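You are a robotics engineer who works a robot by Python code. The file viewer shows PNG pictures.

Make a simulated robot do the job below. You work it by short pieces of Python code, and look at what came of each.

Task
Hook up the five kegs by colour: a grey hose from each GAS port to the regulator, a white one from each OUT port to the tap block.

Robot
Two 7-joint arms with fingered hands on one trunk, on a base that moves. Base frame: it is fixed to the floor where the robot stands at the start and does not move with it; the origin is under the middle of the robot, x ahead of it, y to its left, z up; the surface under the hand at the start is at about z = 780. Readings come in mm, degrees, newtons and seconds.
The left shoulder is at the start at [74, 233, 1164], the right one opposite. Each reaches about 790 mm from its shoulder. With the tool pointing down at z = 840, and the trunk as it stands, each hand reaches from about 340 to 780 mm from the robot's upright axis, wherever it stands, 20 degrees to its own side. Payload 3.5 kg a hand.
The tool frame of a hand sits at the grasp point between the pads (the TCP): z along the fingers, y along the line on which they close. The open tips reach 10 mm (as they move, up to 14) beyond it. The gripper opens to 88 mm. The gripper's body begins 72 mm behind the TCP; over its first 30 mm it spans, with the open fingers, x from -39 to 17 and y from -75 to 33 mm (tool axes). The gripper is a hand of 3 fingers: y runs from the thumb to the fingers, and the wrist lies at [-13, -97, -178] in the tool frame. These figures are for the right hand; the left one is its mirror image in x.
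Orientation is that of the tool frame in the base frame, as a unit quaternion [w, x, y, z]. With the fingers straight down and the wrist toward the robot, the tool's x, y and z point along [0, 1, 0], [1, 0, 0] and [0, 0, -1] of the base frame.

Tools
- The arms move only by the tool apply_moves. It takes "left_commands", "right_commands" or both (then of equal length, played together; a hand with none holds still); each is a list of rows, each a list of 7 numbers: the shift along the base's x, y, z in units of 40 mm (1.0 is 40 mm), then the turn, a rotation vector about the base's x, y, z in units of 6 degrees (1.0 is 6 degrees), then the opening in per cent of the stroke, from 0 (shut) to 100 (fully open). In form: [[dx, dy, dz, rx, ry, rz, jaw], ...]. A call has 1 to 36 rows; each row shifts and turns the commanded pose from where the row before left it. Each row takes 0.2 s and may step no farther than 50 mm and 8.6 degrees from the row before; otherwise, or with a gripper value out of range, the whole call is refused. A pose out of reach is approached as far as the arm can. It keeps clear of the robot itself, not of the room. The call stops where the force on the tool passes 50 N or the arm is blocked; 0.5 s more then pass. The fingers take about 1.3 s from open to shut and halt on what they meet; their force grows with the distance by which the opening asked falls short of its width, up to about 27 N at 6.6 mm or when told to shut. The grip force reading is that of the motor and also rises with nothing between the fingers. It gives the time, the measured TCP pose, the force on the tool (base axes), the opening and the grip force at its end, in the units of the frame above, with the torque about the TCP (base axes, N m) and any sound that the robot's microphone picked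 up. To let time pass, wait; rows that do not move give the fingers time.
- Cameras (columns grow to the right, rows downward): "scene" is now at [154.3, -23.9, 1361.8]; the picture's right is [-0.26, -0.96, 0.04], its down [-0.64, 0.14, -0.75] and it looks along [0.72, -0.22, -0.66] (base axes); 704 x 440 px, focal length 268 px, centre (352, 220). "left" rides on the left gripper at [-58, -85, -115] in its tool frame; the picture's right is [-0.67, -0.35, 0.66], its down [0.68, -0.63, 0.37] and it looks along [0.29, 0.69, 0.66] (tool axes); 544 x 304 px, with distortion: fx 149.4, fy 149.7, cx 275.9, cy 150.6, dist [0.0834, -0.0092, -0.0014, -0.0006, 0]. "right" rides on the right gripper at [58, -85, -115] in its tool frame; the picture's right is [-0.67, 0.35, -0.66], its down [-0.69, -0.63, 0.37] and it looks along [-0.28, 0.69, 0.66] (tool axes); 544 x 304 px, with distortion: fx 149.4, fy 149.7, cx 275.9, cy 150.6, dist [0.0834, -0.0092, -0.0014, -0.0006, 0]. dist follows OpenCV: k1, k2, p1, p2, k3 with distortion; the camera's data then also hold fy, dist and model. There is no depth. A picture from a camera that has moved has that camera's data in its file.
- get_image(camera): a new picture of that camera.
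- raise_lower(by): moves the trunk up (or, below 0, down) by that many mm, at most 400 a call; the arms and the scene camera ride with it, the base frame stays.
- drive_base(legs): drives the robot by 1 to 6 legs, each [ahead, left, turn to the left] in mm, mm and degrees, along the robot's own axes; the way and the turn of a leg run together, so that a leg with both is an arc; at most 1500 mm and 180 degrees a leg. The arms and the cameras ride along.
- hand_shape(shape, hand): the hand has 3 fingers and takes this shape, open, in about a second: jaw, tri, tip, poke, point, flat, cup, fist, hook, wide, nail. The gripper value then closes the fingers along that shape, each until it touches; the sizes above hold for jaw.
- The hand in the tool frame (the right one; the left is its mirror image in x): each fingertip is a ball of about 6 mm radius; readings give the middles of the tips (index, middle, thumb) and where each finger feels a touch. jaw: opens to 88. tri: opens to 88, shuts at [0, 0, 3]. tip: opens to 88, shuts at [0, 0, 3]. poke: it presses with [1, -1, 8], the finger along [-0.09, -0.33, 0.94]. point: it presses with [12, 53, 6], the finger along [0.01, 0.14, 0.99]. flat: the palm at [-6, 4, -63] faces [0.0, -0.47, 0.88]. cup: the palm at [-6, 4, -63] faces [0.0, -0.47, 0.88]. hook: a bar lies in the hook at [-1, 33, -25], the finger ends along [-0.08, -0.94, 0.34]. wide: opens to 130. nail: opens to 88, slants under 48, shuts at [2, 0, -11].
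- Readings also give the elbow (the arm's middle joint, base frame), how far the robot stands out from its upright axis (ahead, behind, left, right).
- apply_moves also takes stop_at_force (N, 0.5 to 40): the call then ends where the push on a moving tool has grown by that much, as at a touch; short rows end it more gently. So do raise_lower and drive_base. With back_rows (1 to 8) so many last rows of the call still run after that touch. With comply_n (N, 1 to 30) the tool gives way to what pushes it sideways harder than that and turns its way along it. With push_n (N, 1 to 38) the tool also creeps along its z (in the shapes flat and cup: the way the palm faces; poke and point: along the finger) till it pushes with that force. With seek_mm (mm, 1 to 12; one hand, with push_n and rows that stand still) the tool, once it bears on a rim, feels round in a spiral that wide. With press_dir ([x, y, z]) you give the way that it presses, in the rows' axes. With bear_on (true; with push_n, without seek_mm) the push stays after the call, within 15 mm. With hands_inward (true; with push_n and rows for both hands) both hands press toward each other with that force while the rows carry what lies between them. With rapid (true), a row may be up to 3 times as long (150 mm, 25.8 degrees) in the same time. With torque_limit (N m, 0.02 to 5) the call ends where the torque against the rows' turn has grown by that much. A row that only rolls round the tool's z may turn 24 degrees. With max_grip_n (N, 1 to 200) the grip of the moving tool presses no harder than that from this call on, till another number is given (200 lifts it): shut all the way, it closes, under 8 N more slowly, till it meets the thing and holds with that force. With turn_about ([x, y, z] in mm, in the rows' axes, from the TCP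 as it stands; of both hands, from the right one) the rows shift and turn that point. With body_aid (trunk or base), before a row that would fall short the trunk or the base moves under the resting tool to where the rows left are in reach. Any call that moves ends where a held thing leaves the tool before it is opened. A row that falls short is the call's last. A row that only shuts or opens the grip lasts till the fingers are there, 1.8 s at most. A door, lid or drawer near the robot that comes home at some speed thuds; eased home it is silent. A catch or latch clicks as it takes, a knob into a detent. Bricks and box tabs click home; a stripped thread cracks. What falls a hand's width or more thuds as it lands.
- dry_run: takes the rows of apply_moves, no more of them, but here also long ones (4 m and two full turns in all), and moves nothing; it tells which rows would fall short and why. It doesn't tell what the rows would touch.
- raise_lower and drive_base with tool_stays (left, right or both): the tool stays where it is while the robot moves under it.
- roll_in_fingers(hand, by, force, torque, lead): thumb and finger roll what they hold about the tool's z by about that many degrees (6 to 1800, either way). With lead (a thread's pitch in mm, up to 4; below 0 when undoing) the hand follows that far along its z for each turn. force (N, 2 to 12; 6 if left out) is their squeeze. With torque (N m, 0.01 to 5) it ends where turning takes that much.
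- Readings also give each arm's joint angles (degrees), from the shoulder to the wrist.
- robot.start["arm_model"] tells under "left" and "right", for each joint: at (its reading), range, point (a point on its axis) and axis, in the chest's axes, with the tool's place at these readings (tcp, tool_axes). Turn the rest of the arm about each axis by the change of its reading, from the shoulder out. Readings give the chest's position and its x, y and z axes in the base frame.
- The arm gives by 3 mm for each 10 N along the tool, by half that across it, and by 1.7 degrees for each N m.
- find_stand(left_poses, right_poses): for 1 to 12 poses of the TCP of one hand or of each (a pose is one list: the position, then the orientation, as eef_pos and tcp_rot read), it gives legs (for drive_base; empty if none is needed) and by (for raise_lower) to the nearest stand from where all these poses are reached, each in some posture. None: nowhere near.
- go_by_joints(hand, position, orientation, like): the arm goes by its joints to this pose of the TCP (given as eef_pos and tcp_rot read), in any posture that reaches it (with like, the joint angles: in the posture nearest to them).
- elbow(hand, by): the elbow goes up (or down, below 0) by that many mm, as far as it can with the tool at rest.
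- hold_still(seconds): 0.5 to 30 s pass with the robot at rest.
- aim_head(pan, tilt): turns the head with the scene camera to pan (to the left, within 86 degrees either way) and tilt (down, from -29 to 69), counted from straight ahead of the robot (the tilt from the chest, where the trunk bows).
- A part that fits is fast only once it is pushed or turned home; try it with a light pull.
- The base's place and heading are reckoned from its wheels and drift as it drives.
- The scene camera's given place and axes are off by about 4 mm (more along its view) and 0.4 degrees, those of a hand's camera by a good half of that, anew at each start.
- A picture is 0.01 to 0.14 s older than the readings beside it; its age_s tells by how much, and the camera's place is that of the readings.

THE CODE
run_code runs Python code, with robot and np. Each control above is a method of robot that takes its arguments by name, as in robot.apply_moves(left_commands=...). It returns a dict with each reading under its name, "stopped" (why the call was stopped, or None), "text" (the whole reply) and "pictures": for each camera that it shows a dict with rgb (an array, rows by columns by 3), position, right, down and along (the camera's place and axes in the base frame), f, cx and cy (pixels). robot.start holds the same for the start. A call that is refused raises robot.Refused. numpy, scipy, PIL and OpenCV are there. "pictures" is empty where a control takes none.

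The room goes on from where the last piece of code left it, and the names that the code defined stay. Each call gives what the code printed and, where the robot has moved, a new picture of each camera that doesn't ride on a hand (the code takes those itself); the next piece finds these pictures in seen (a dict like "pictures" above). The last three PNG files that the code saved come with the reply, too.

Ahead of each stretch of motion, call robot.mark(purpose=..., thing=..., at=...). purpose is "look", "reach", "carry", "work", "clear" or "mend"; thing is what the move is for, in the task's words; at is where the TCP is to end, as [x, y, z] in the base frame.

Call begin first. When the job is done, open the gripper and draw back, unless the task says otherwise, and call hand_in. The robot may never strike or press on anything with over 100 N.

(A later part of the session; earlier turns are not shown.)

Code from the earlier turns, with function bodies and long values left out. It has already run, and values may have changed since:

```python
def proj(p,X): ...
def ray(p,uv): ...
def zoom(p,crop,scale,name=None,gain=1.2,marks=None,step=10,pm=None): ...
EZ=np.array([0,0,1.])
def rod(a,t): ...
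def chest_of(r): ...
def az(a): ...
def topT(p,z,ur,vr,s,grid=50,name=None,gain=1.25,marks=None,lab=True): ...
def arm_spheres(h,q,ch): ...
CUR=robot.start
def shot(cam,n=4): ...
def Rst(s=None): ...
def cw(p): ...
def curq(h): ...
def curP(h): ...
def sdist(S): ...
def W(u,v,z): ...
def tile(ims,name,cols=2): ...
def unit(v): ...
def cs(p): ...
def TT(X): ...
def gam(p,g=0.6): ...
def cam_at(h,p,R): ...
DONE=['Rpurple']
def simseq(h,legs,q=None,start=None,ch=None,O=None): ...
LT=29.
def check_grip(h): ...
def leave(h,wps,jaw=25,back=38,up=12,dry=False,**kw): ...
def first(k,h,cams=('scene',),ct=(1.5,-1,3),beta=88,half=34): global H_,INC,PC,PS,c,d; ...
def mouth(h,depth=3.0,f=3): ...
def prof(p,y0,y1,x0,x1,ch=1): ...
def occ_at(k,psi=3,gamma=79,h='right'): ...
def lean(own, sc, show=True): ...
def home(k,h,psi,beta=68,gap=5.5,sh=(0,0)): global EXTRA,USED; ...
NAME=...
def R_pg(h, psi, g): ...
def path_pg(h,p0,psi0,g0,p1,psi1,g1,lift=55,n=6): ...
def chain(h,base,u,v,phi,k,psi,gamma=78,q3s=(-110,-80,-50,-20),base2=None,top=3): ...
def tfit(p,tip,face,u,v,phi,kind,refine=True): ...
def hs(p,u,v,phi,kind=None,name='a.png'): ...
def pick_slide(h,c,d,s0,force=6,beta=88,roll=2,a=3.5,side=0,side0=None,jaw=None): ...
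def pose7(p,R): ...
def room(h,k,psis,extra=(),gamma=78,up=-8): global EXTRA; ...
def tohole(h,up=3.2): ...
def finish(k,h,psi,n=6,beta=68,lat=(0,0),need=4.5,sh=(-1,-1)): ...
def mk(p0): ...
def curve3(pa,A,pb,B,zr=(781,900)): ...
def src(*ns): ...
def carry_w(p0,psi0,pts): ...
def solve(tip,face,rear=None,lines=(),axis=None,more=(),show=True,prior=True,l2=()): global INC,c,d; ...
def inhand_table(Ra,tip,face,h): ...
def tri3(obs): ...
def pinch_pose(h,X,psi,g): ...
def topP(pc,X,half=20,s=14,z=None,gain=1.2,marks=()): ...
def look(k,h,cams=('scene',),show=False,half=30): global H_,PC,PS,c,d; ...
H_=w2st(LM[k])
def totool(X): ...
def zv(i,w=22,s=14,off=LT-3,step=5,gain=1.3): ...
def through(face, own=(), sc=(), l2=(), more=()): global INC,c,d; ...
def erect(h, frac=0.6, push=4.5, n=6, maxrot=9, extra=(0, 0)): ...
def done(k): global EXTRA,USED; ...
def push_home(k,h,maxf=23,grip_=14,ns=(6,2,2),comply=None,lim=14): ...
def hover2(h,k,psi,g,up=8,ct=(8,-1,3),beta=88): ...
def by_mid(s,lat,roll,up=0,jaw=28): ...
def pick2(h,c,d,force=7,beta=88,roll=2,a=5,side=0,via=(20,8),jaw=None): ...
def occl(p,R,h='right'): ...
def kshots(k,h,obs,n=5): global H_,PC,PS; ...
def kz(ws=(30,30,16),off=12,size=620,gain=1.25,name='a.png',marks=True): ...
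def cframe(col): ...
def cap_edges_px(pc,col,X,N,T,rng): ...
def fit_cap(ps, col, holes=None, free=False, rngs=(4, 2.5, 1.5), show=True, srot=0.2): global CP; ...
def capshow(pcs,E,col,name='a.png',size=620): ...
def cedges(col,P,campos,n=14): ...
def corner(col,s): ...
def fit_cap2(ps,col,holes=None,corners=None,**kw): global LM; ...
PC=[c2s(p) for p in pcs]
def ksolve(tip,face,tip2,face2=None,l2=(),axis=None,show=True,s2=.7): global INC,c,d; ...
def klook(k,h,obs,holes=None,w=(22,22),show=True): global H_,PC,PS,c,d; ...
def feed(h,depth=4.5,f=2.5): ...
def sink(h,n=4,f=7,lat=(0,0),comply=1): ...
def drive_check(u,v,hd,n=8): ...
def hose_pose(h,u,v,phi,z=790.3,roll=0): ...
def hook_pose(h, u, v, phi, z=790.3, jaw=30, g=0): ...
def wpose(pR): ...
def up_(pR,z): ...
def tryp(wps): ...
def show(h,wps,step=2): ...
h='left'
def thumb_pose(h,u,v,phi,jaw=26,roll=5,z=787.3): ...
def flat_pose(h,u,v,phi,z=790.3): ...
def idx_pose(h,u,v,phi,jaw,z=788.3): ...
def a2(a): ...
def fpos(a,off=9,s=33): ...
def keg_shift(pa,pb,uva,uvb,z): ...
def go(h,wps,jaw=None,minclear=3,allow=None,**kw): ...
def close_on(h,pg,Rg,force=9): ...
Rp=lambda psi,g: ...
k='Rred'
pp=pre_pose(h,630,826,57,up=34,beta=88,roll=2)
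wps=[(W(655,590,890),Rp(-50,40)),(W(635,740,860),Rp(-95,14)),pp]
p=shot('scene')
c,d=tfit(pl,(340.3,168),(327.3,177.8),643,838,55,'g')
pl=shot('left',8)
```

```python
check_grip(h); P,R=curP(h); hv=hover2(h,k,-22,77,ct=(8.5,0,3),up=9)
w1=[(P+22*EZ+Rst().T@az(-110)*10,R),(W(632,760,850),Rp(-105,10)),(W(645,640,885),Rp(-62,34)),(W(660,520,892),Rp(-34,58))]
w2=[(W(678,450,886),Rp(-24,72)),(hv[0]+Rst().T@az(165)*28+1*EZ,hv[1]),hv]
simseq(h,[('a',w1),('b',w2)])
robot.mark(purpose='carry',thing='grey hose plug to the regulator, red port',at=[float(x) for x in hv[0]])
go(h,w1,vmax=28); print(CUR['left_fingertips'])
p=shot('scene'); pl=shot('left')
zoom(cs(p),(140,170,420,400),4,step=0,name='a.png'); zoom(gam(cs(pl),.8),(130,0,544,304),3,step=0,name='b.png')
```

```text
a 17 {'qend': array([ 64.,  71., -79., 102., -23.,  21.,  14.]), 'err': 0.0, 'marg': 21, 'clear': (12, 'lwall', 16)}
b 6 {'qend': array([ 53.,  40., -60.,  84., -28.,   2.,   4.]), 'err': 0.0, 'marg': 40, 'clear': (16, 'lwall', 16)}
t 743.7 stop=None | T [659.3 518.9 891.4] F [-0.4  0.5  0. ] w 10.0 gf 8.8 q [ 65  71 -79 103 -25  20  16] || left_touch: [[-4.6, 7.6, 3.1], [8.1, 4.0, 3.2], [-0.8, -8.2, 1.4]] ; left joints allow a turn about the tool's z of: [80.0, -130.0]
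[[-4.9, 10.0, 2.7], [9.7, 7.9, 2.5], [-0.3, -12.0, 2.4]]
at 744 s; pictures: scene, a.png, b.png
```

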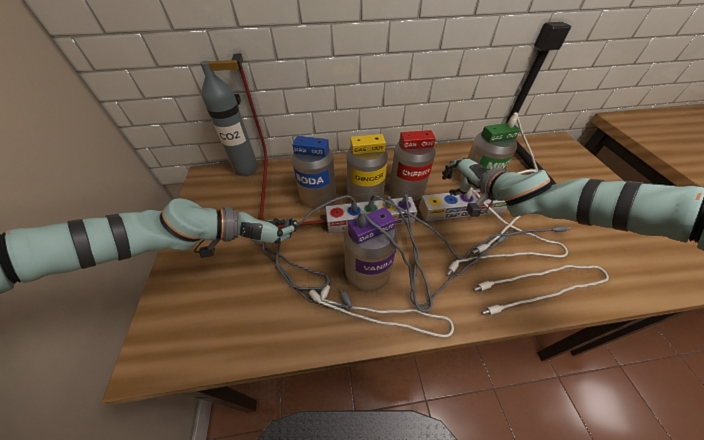

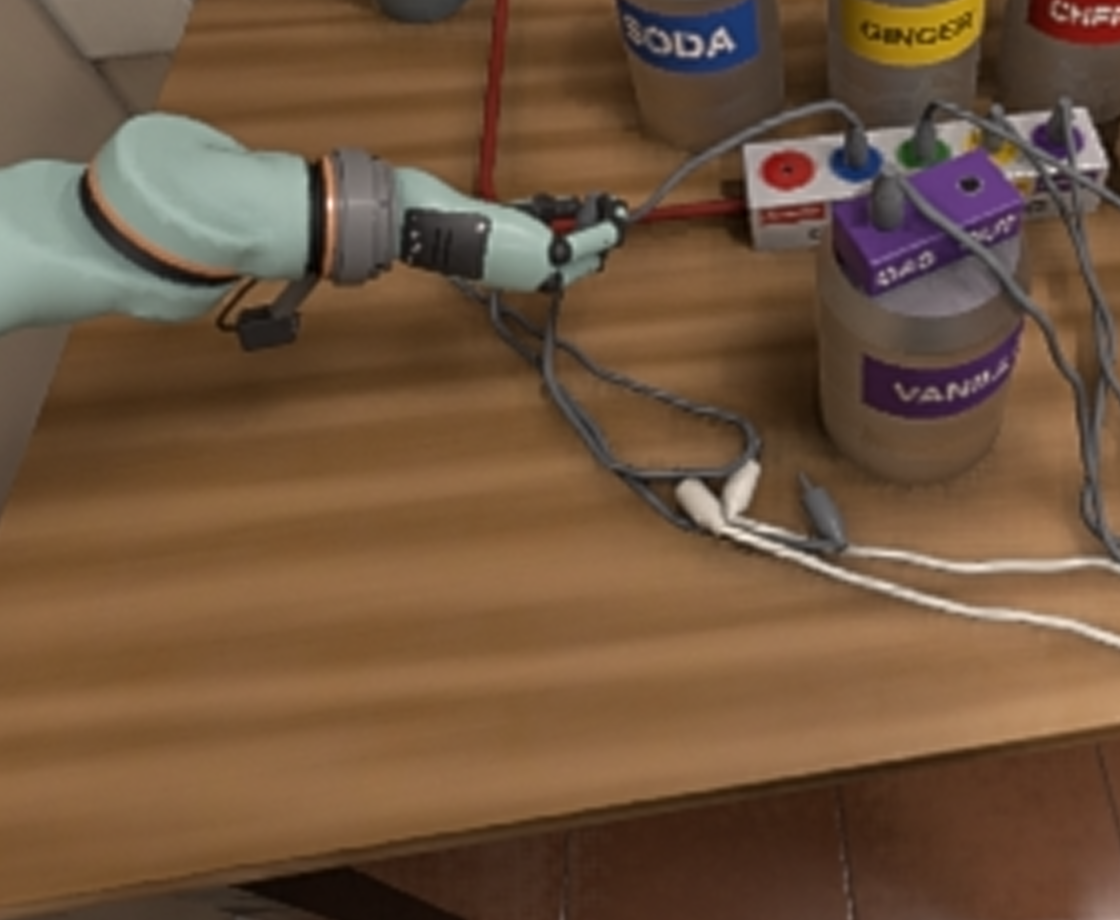

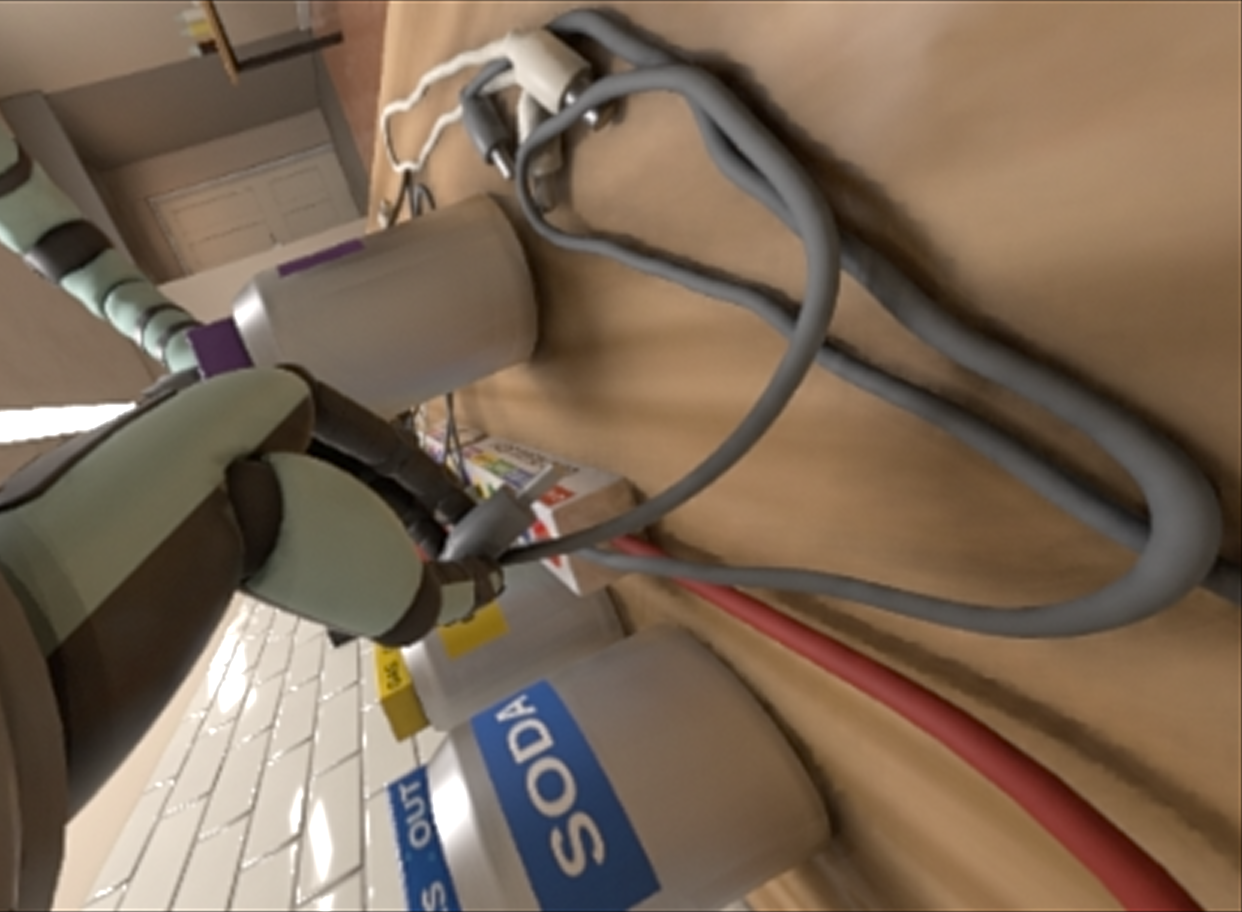

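```python
go(h,w2,vmax=20); print(CUR['left_fingertips'])
first(k,h,('scene','right'),ct=(8.5,0,3))
zoom(gam(cs(PS[0]),.8),(130,0,544,304),3,step=0,name='b.png')
```

```text
t 746.7 stop=None | T [736.6 399.  876. ] F [-0.1  0.4 -0.2] w 10.1 gf 8.7 q [ 52  40 -59  84 -30   2   6] || left_touch: [[-5.2, 6.6, 3.1], [7.9, 4.3, 2.9], [0.2, -8.2, 1.9]] ; left joints allow a turn about the tool's z of: [80.0, -90.0]
[[-4.9, 10.0, 2.7], [9.7, 7.9, 2.5], [-0.3, -12.0, 2.4]]
left 23 shift [ 1.3 -0.  -2.7] [ 0.11 -0.04 -0.05]
scene 54 shift [ 1.  -0.6 -1.9] [-0.02  0.02  0.05]
right 132 shift [ 2.5 -0.1 -1.9] [0.07 0.07 0.04]
rms 0.24 [ 27.7  122.    17.6   21.17  -2.7  -20.95]
left hole [321.8 150.3] tip [315.7 155.7] face [302.8 166.9] rear [275.9 190.6]
scene hole [336.7 212.3] tip [336.6 210.1] face [336.7 205.3] rear [336.8 193.4]
right hole [-3.9 19.8] tip [ 0.3 13.9] face [10.3  1.1] rear [ 33.9 -30. ]
at 747 s; pictures: scene, a.png, b.png
```

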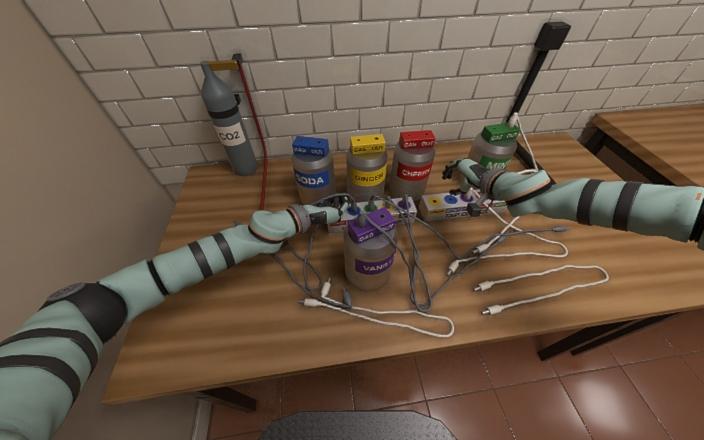

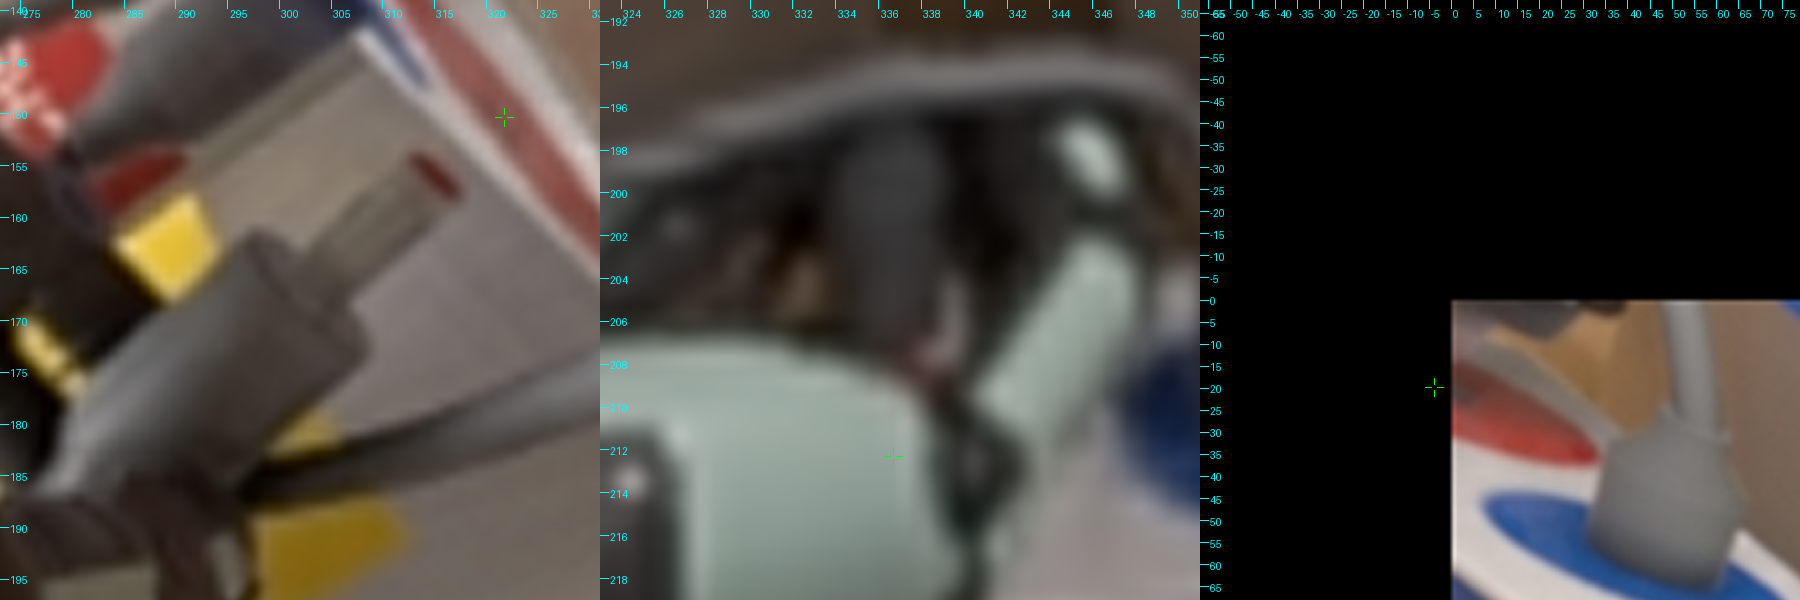

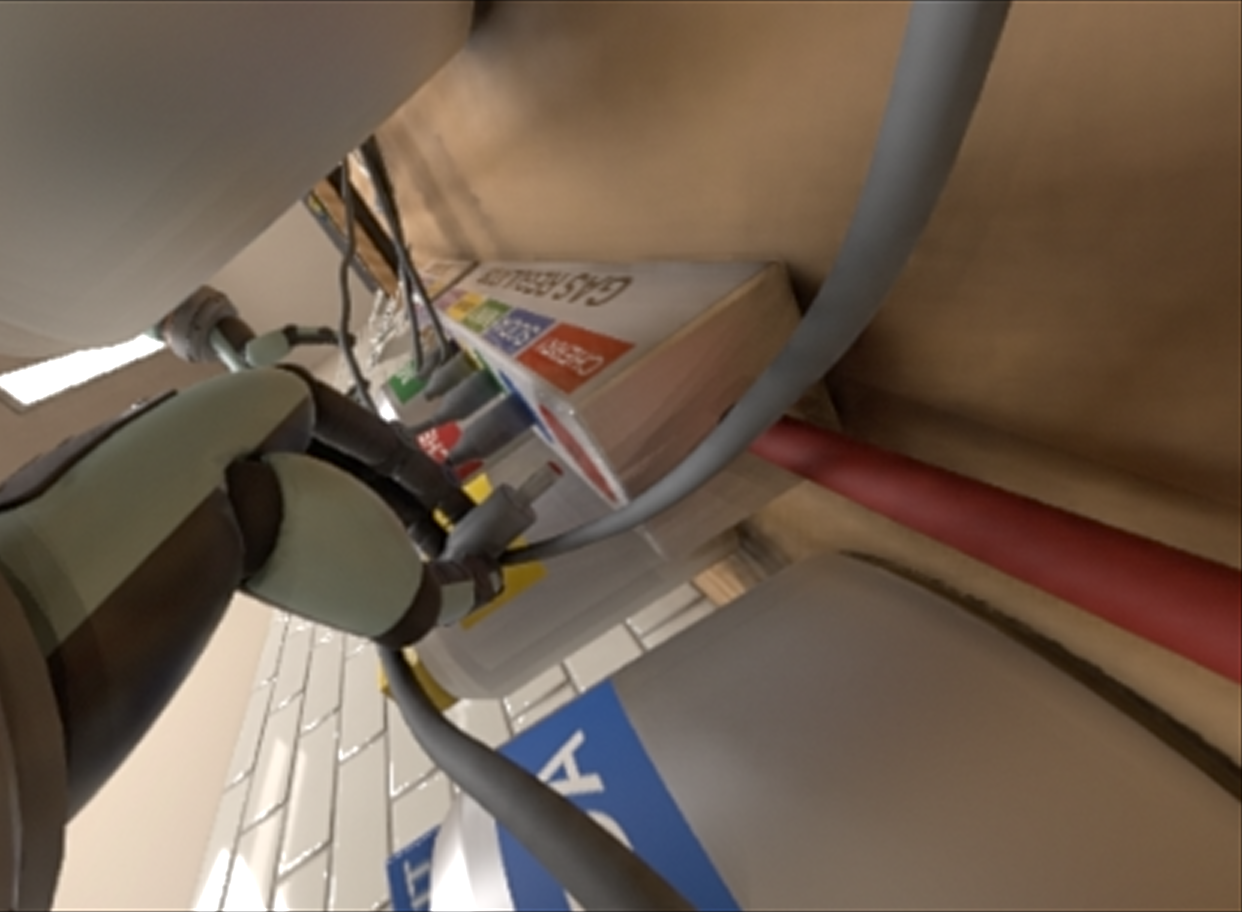

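```python
def reaim(obs,X,uv,shift=(0,0,0)):
    P,R=curP(obs); pc=cam_at(obs,P,R); o=np.array(pc['position']); o2=o+W(*shift)-W(0,0,0)
    r0=unit(ray(pc,uv)) if np.ndim(ray(pc,uv))==1 else unit(ray(pc,uv)[1]); w=unit(X-o2); ax=np.cross(r0,w); Q=rod(unit(ax),np.arccos(r0@w))
    return o2+Q@(P-o),Q@R
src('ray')
o2=reaim('right',H_+5*EZ,(62,66),(0,15,-15)); print(TT(o2[0]),proj(cam_at('right',*o2),H_)); go('right',[o2],dry=True)
```

```text
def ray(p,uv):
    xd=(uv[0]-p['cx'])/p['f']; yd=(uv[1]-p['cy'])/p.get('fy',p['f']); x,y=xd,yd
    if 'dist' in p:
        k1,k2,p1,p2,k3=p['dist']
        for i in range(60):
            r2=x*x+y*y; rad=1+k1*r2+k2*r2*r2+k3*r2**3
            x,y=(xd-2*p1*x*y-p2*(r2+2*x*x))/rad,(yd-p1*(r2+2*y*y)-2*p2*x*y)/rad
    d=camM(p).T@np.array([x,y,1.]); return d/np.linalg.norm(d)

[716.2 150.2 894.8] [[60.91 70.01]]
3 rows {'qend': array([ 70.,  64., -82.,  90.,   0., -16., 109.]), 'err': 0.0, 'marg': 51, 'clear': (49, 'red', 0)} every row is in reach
at 747 s; pictures: scene
```

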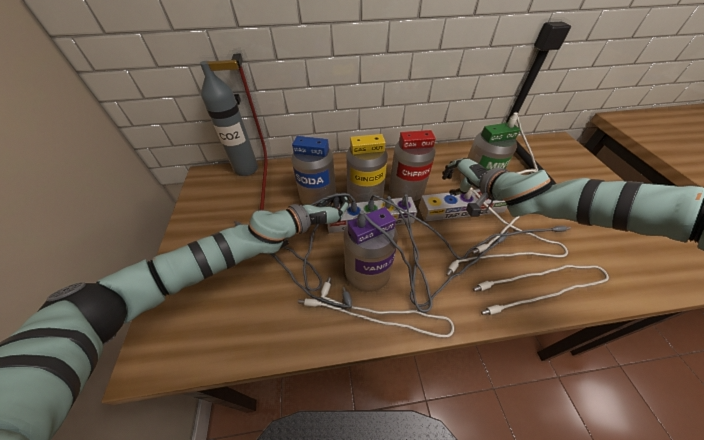

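```python
robot.mark(purpose='look',thing='grey plug over the regulator, red port',at=[float(x) for x in o2[0]])
go('right',[o2])
first(k,h,('scene','right'),ct=(8.5,0,3))
tile([zv(0),zv(2,w=30,s=10.3)],'b.png')
```

```text
t 747.8 stop=None | T [714.8 150.4 896.9] F [0.8 0.1 0. ] w 28.0 gf 0.1 q [ 70  65 -81  92   1 -17 108] || left_touch: [[-5.4, 6.4, 3.7], [8.0, 5.1, 3.1], [0.6, -8.6, 1.7]] ; right joints allow a turn about the tool's z of: [100.0, -120.0]
left 22 shift [ 1.1  0.  -2.6] [ 0.12 -0.04 -0.05]
scene 55 shift [ 1.2 -0.6 -2. ] [-0.    0.02  0.03]
right 171 shift [ 3.   0.6 -2.7] [ 0.08  0.02 -0.09]
rms 0.23 [ 27.7  122.    17.6   21.17  -2.7  -20.95]
left hole [321.8 150.3] tip [315.6 155.8] face [302.7 167. ] rear [275.8 190.6]
scene hole [336.7 212.3] tip [336.6 210.1] face [336.7 205.3] rear [336.8 193.4]
right hole [57.  68.7] tip [60.5 63.2] face [69.2 51.9] rear [89.4 24.7]
at 748 s; pictures: scene, a.png, b.png
```

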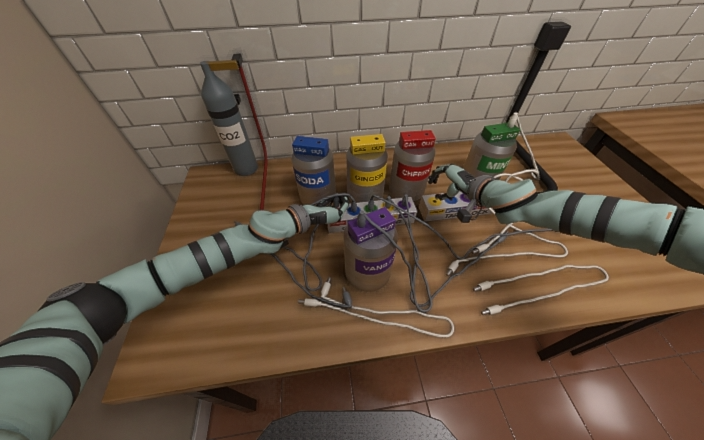

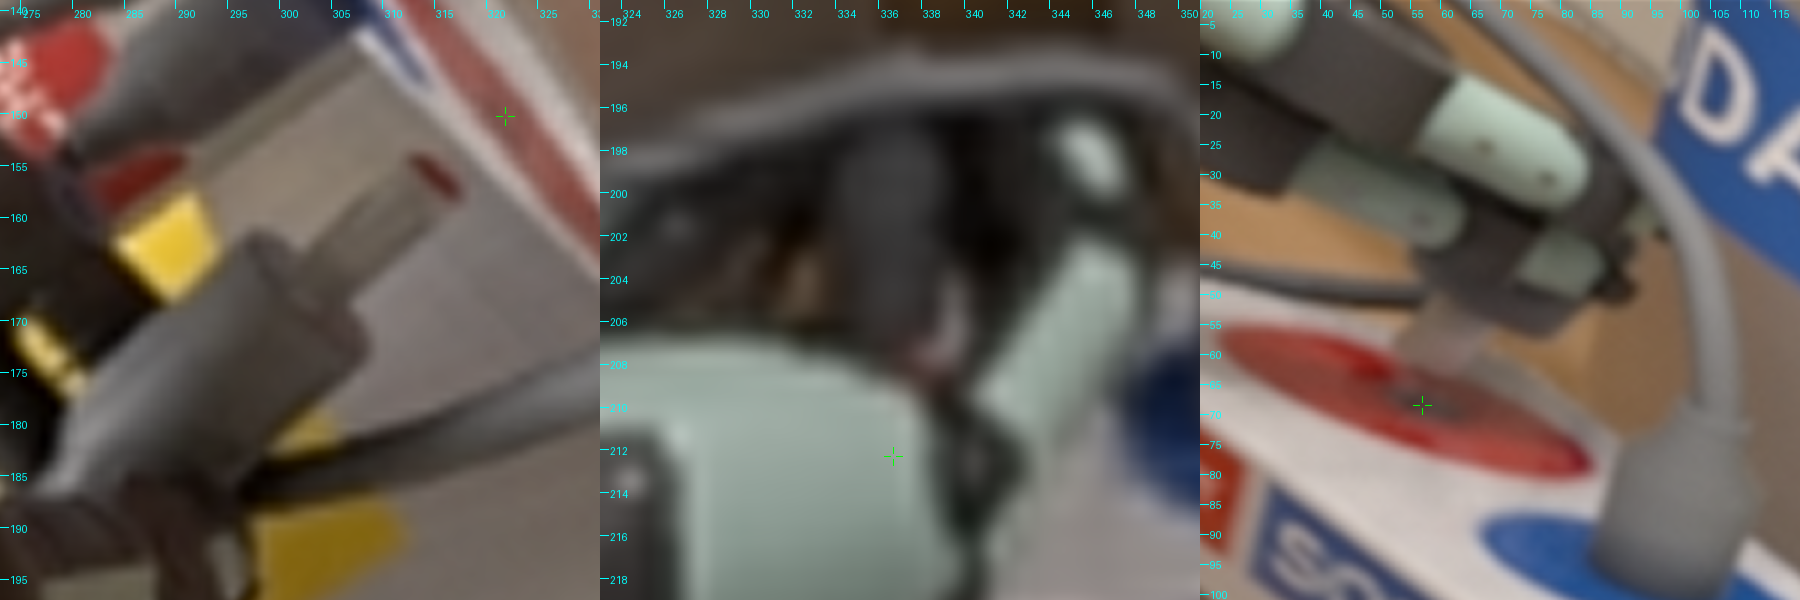

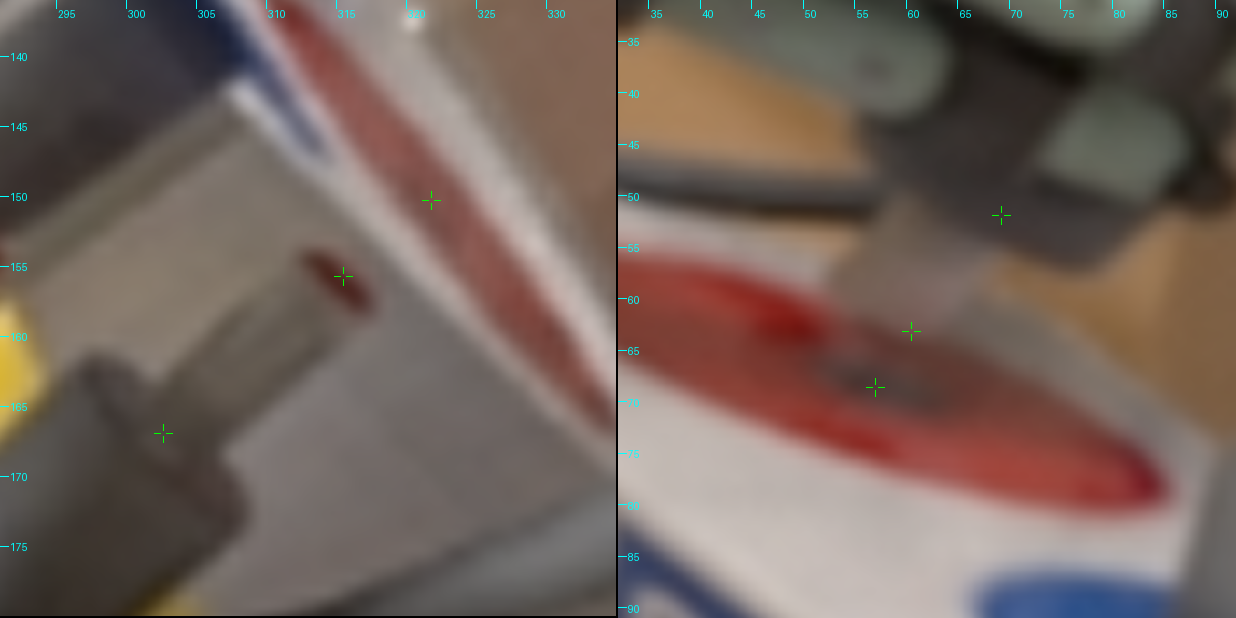

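```python
solve((315.2,156.3),(302.5,167.4),more=[(PC[2],LT,(58,60.6),.8),(PC[2],13,(68,49),1.2)],show=False)
robot.mark(purpose='carry',thing='grey hose plug to the regulator, red port',at=[float(x) for x in curP(h)[0]-6*EZ])
tohole(h,up=3.2); look(k,h,('scene','right'))
tile([zv(0),zv(2,w=30,s=10.3)],'b.png')
```

```text
res [-0.   0.2 -0.4  0.4 -0.4  0.6 -0.4  1.1] tip sd [0.3 0.5 0.3]
beta 90 dir [-0.2   0.11 -0.97] tip-hole [0.2 1.6 8.1] body-hole [ 6.  -1.7 36.3]
ok [736.2 396.7 870.4] F [-0.8  1.   0.9] [[-4.9, 10.0, 2.7], [9.7, 7.9, 2.5], [-0.3, -12.0, 2.4]] []
left 22 shift [-0.6 -0.  -2.5] [ 0.1  -0.02 -0.04]
scene 54 shift [ 0.7 -0.5 -1.5] [0.01 0.   0.02]
right 169 shift [ 2.9  0.6 -2.6] [ 0.07  0.04 -0.1 ]
rms 0.23 [ 27.7  122.    17.6   21.17  -2.7  -20.95]
tip-hole [0.4 0.5 2.3] dir [-0.2   0.11 -0.97]
at 749 s; pictures: scene, b.png
```

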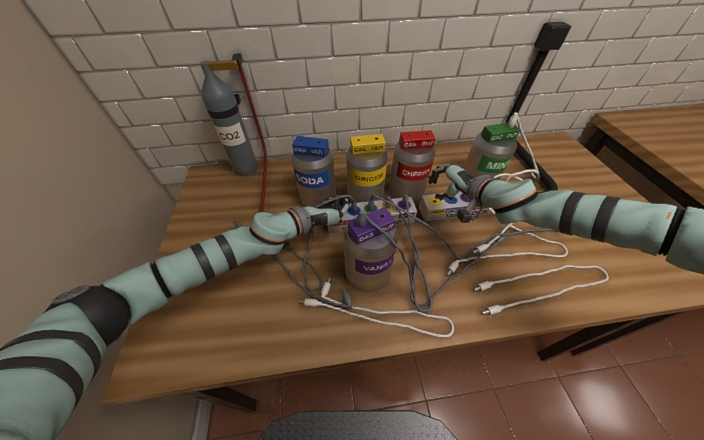

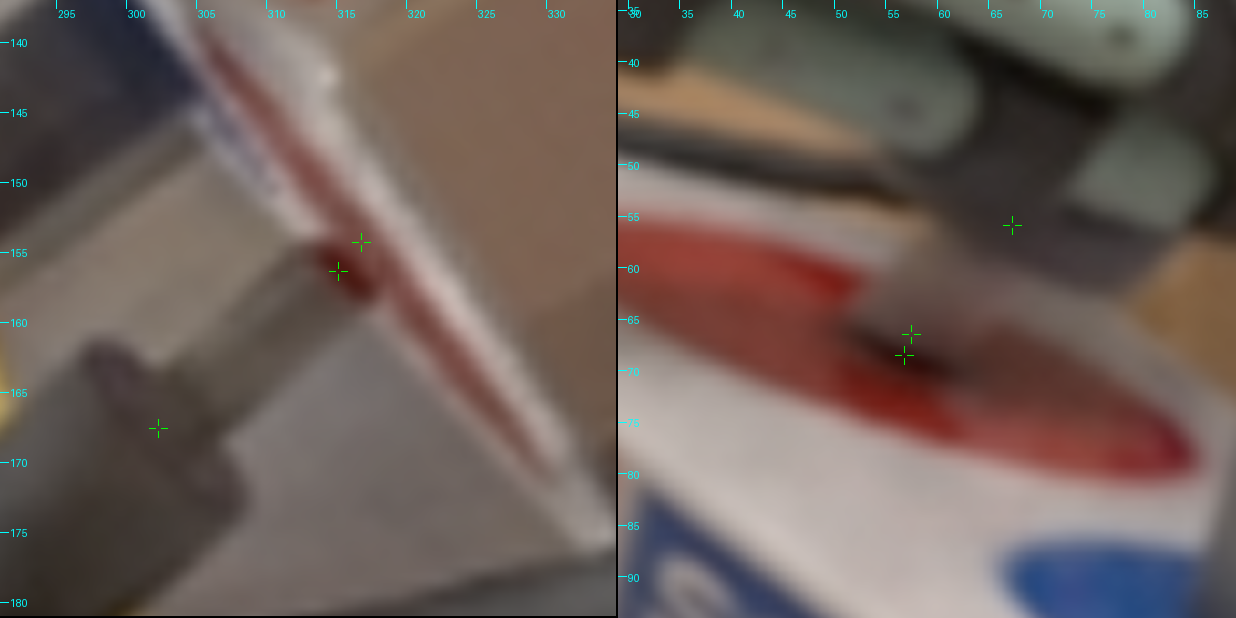

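```python
solve((315.2,156.3),(302.5,167.4),more=[(PC[2],LT,(57.6,66),.8),(PC[2],13,(67.3,55),1.2)],show=False)
robot.mark(purpose='work',thing='feed the plug into the port '+NAME[k],at=[float(x) for x in curP(h)[0]-8*EZ])
feed(h); look(k,h,('scene','right'))
tile([zv(0),zv(2,w=30,s=10.3)],'b.png')
```

```text
res [ 0.   0.1 -0.4  0.4 -0.3  0.5 -0.2  0.7] tip sd [0.3 0.5 0.3]
beta 90 dir [-0.2   0.11 -0.97] tip-hole [0.4 0.6 2.3] body-hole [ 6.1 -2.7 30.5]
stopped [ 0.3  0.4 -5.3] depth by kinematics 3.0 [0.  0.9 0.3] [[-4.9, 10.0, 2.7], [10.4, 9.5, 3.1], [0.7, -12.3, 2.5]] []
left 24 shift [ 0.2 -0.  -3.1] [ 0.08 -0.02  0.02]
scene 54 shift [-0.  -0.2 -0.6] [ 0.03 -0.02 -0.  ]
right 168 shift [ 3.1  0.6 -2.6] [ 0.08  0.04 -0.09]
rms 0.22 [ 27.7  122.    17.6   21.17  -2.7  -20.95]
tip-hole [ 0.4  0.4 -2.1] dir [-0.2   0.11 -0.97]
at 751 s; pictures: scene, b.png
```

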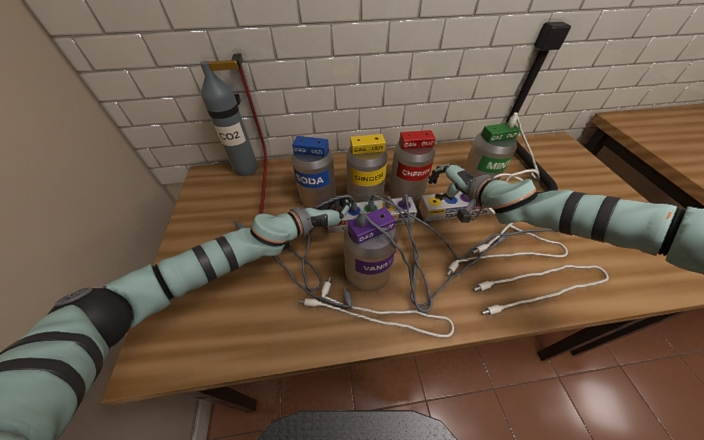

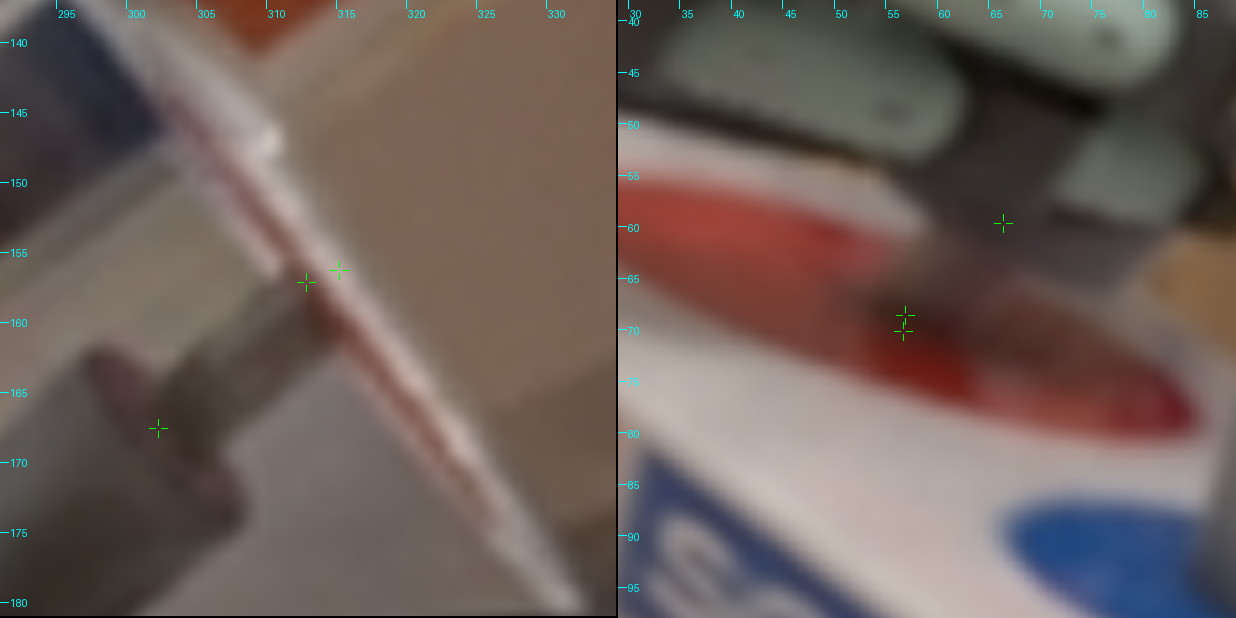

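```python
dep=through((302.6,168),own=[(291,178)],more=[(PC[2],13,(67,59),1.2)])
erect(h,frac=.4,push=4); look(k,h,('scene','right')); print(sdist(arm_spheres(h,curq(h),chest_of(CUR))[0]),TT(np.array(PS[0]['position'])))
tile([zv(0,off=18),zv(2,w=30,s=10.3,off=18)],'b.png')
```

```text
res [-0.7 -0.4 -0.3  0.5 -0.5] tip sd [0.5 0.5 0.6]
depth 1.8 dir [-0.24  0.1  -0.97] shift to stand upright [-8.6  3.6]
None asked [-9.   3.8  0.3] got [-8.6  2.6 -0.1] [ 0.5 -0.   1.5] [[-4.6, 11.3, 3.1], [10.4, 8.2, 2.3], [0.7, -12.3, 2.5]] []
left 35 shift [ 1.8 -0.  -2.4] [-0.02  0.02  0.01]
scene 68 shift [ 1.1 -0.4 -1.9] [-0.01  0.02  0.03]
right 169 shift [ 3.1  0.8 -2.6] [ 0.06  0.04 -0.1 ]
rms 0.24 [ 27.7  122.    17.6   21.17  -2.7  -20.95]
tip-hole [-4.8  3.2 -2.8] dir [-0.14  0.06 -0.99]
(20, 'table', 9) [646.6 526.6 820.5]
at 752 s; pictures: scene, b.png
```

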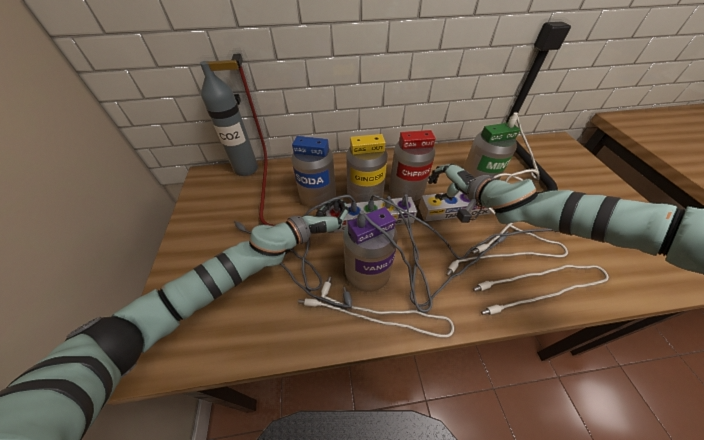

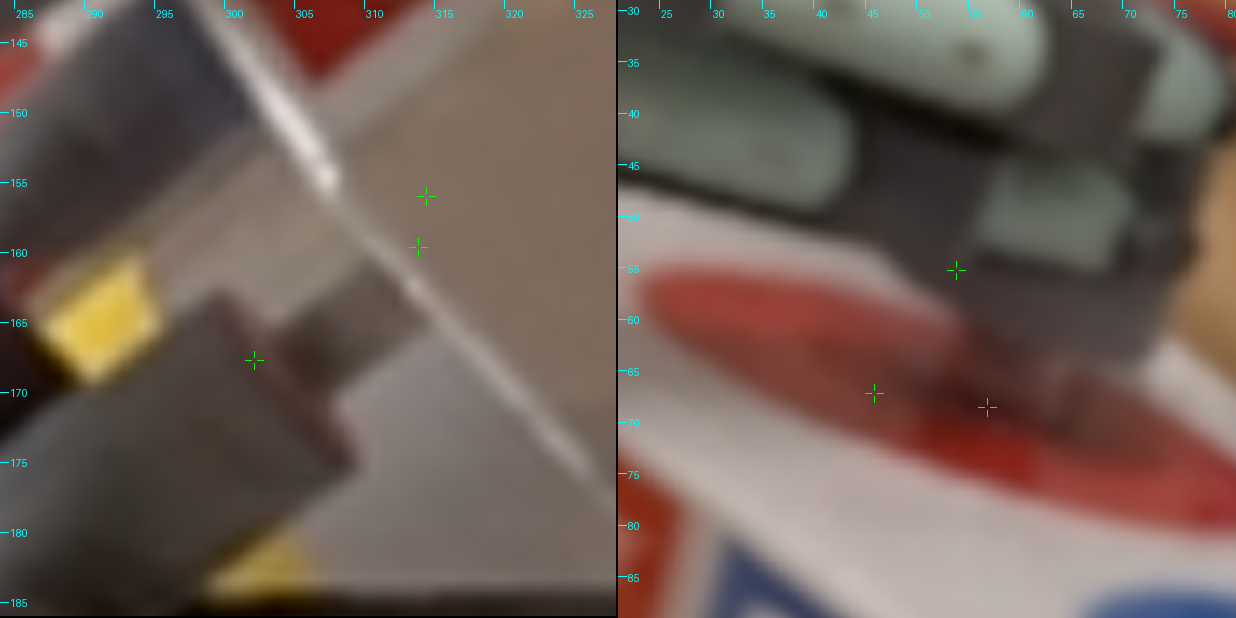

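```python
dep=through((304.5,169.3),own=[(292,177.5)],more=[(PC[2],13,(60.5,57),1.2)])
z=sink(h,n=5); look(k,h,('scene','right')); print(sdist(arm_spheres(h,curq(h),chest_of(CUR))[0]),TT(np.array(PS[0]['position'])))
tile([zv(0,off=18),zv(2,w=30,s=10.3,off=18)],'b.png')
```

```text
res [-1.4 -1.1 -0.3  0.7 -1.1] tip sd [0.4 0.5 0.5]
depth 3.1 dir [-0.02 -0.02 -1.  ] shift to stand upright [-0.9 -0.7]
free [ 0.7  0.5 -5.3] [ 0.8 -1.2  6.9] [[-4.2, 9.7, 3.8], [9.9, 8.7, 4.2], [2.1, -12.2, 1.8]] []
left 39 shift [ 1.3 -0.  -2.8] [ 0.19 -0.05 -0.08]
scene 64 shift [ 0.7 -0.6 -1.6] [0.01 0.   0.03]
right 167 shift [ 3.   0.6 -2.7] [ 0.08  0.02 -0.09]
rms 0.24 [ 27.7  122.    17.6   21.17  -2.7  -20.95]
tip-hole [-0.1 -2.  -8.7] dir [-0.02 -0.02 -1.  ]
(13, 'table', 9) [646.8 524.4 815.3]
at 754 s; pictures: scene, b.png
```

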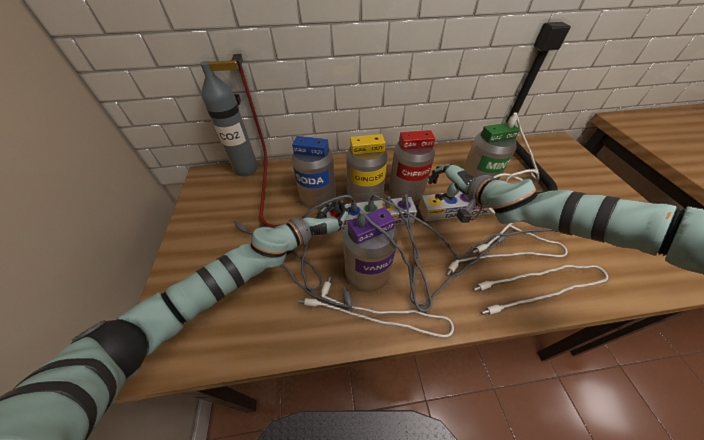

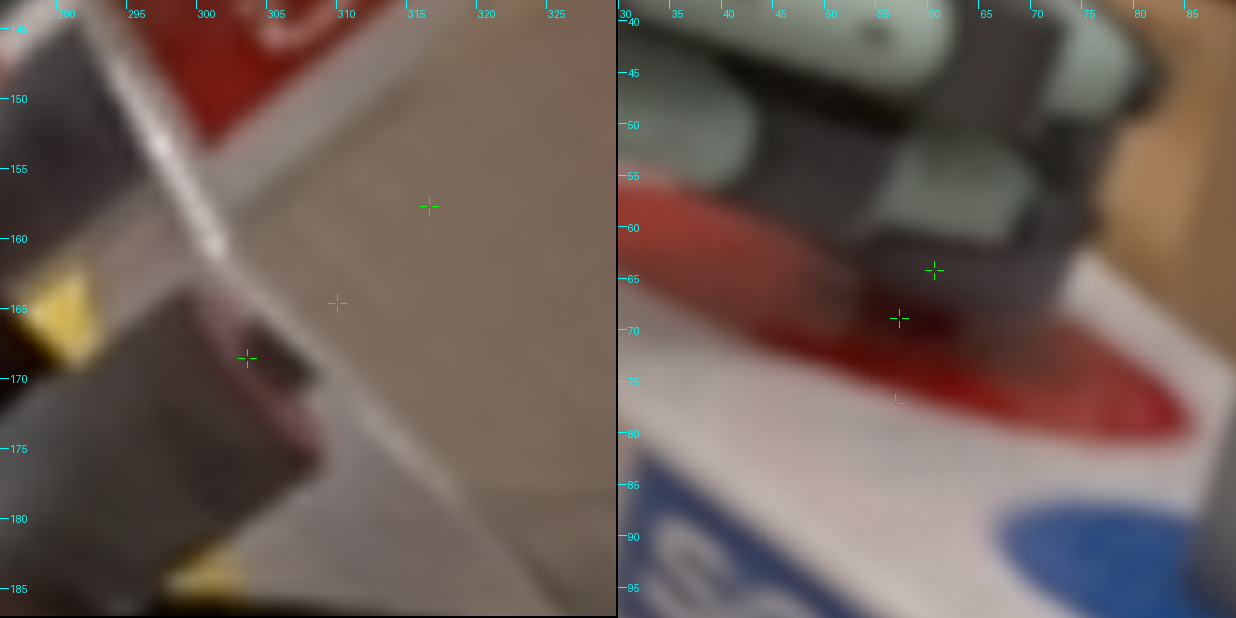

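```python
ok=push_home(k,h,maxf=27,comply=1.5,lim=11); print(ok)
look(k,h,('scene','right')); print(sdist(arm_spheres(h,curq(h),chest_of(CUR))[0]))
tile([zv(0,off=15),zv(2,w=30,s=10.3,off=15)],'b.png')
```

```text
False F [ 0.48 -1.31 17.2 ] moved [-1.76 -0.43 -5.3 ] [] [[-4.2, 9.7, 3.8], [8.2, 9.9, 3.8], [5.2, -12.0, 1.5]]
False F [-0.03 -1.08 18.7 ] moved [-2.68 -0.24 -8.7 ] [] [[-4.5, 8.9, 2.9], [9.2, 10.0, 4.1], [5.1, -12.5, 1.6]]
False F [-1.08  1.2  13.1 ] moved [ -0.93  -0.66 -13.4 ] ['heard: snap'] [[-4.5, 8.9, 2.9], [9.2, 10.0, 4.1], [6.6, -11.7, 1.7]]
True
left 37 shift [ 0.6 -0.  -3. ] [ 0.07 -0.01  0.  ]
scene 64 shift [-0.3  0.1  0. ] [ 0.05 -0.01 -0.03]
right 158 shift [ 3.1  0.4 -3. ] [ 0.1  -0.01 -0.08]
rms 0.23 [ 27.7  122.    17.6   21.17  -2.7  -20.95]
tip-hole [ -1.   -1.7 -22.3] dir [-0.02 -0.02 -1.  ]
(2, 'table', 9)
at 757 s; pictures: scene, b.png
```

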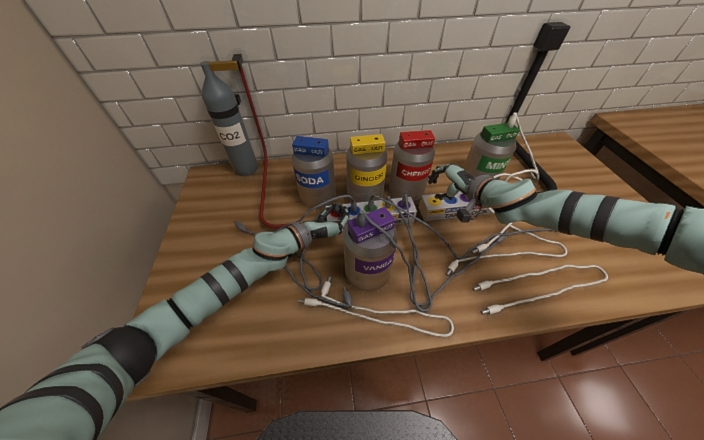

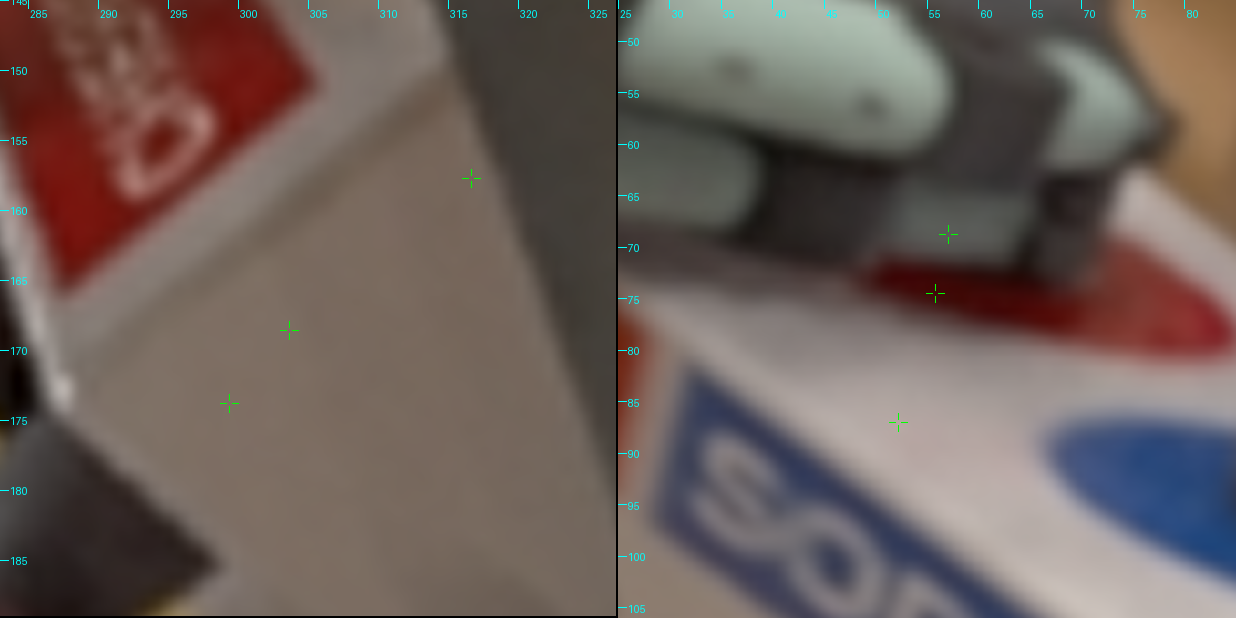

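```python
print(DONE)
wps=[(W(665,455,880),Rp(-22,70)),(W(640,520,900),Rp(-26,58))]
leave(h,wps,dry=True)
robot.mark(purpose='clear',thing='grey plug in the regulator, red port',at=[float(x) for x in wps[-1][0]])
leave(h,wps,vmax=22)
p=shot('scene'); pl=shot('left')
zoom(cs(p),(140,170,420,400),4,step=0,name='a.png'); zoom(gam(cs(pl),.8),(130,0,544,304),3,step=0,name='b.png')
```

```text
['Rpurple', 'Gpurple', 'Tred', 'Tpurple', 'Tgreen', 'Rgreen', 'Ryellow', 'Ogreen', 'Rblue', 'Rred']
leave 7 {'qend': array([ 65.,  74., -82., 112., -14.,   4.,  17.]), 'err': 0.0, 'marg': 32, 'clear': (4, 'lwall', 16)}
t 760.1 stop=None | T [640.3 519.8 899.2] F [-0.1  0.7 -0.3] w 22.6 gf 0.0 q [ 66  75 -82 114 -11   3  15] || left joints allow a turn about the tool's z of: [60.0, -110.0]
at 760 s; pictures: scene, a.png, b.png
```

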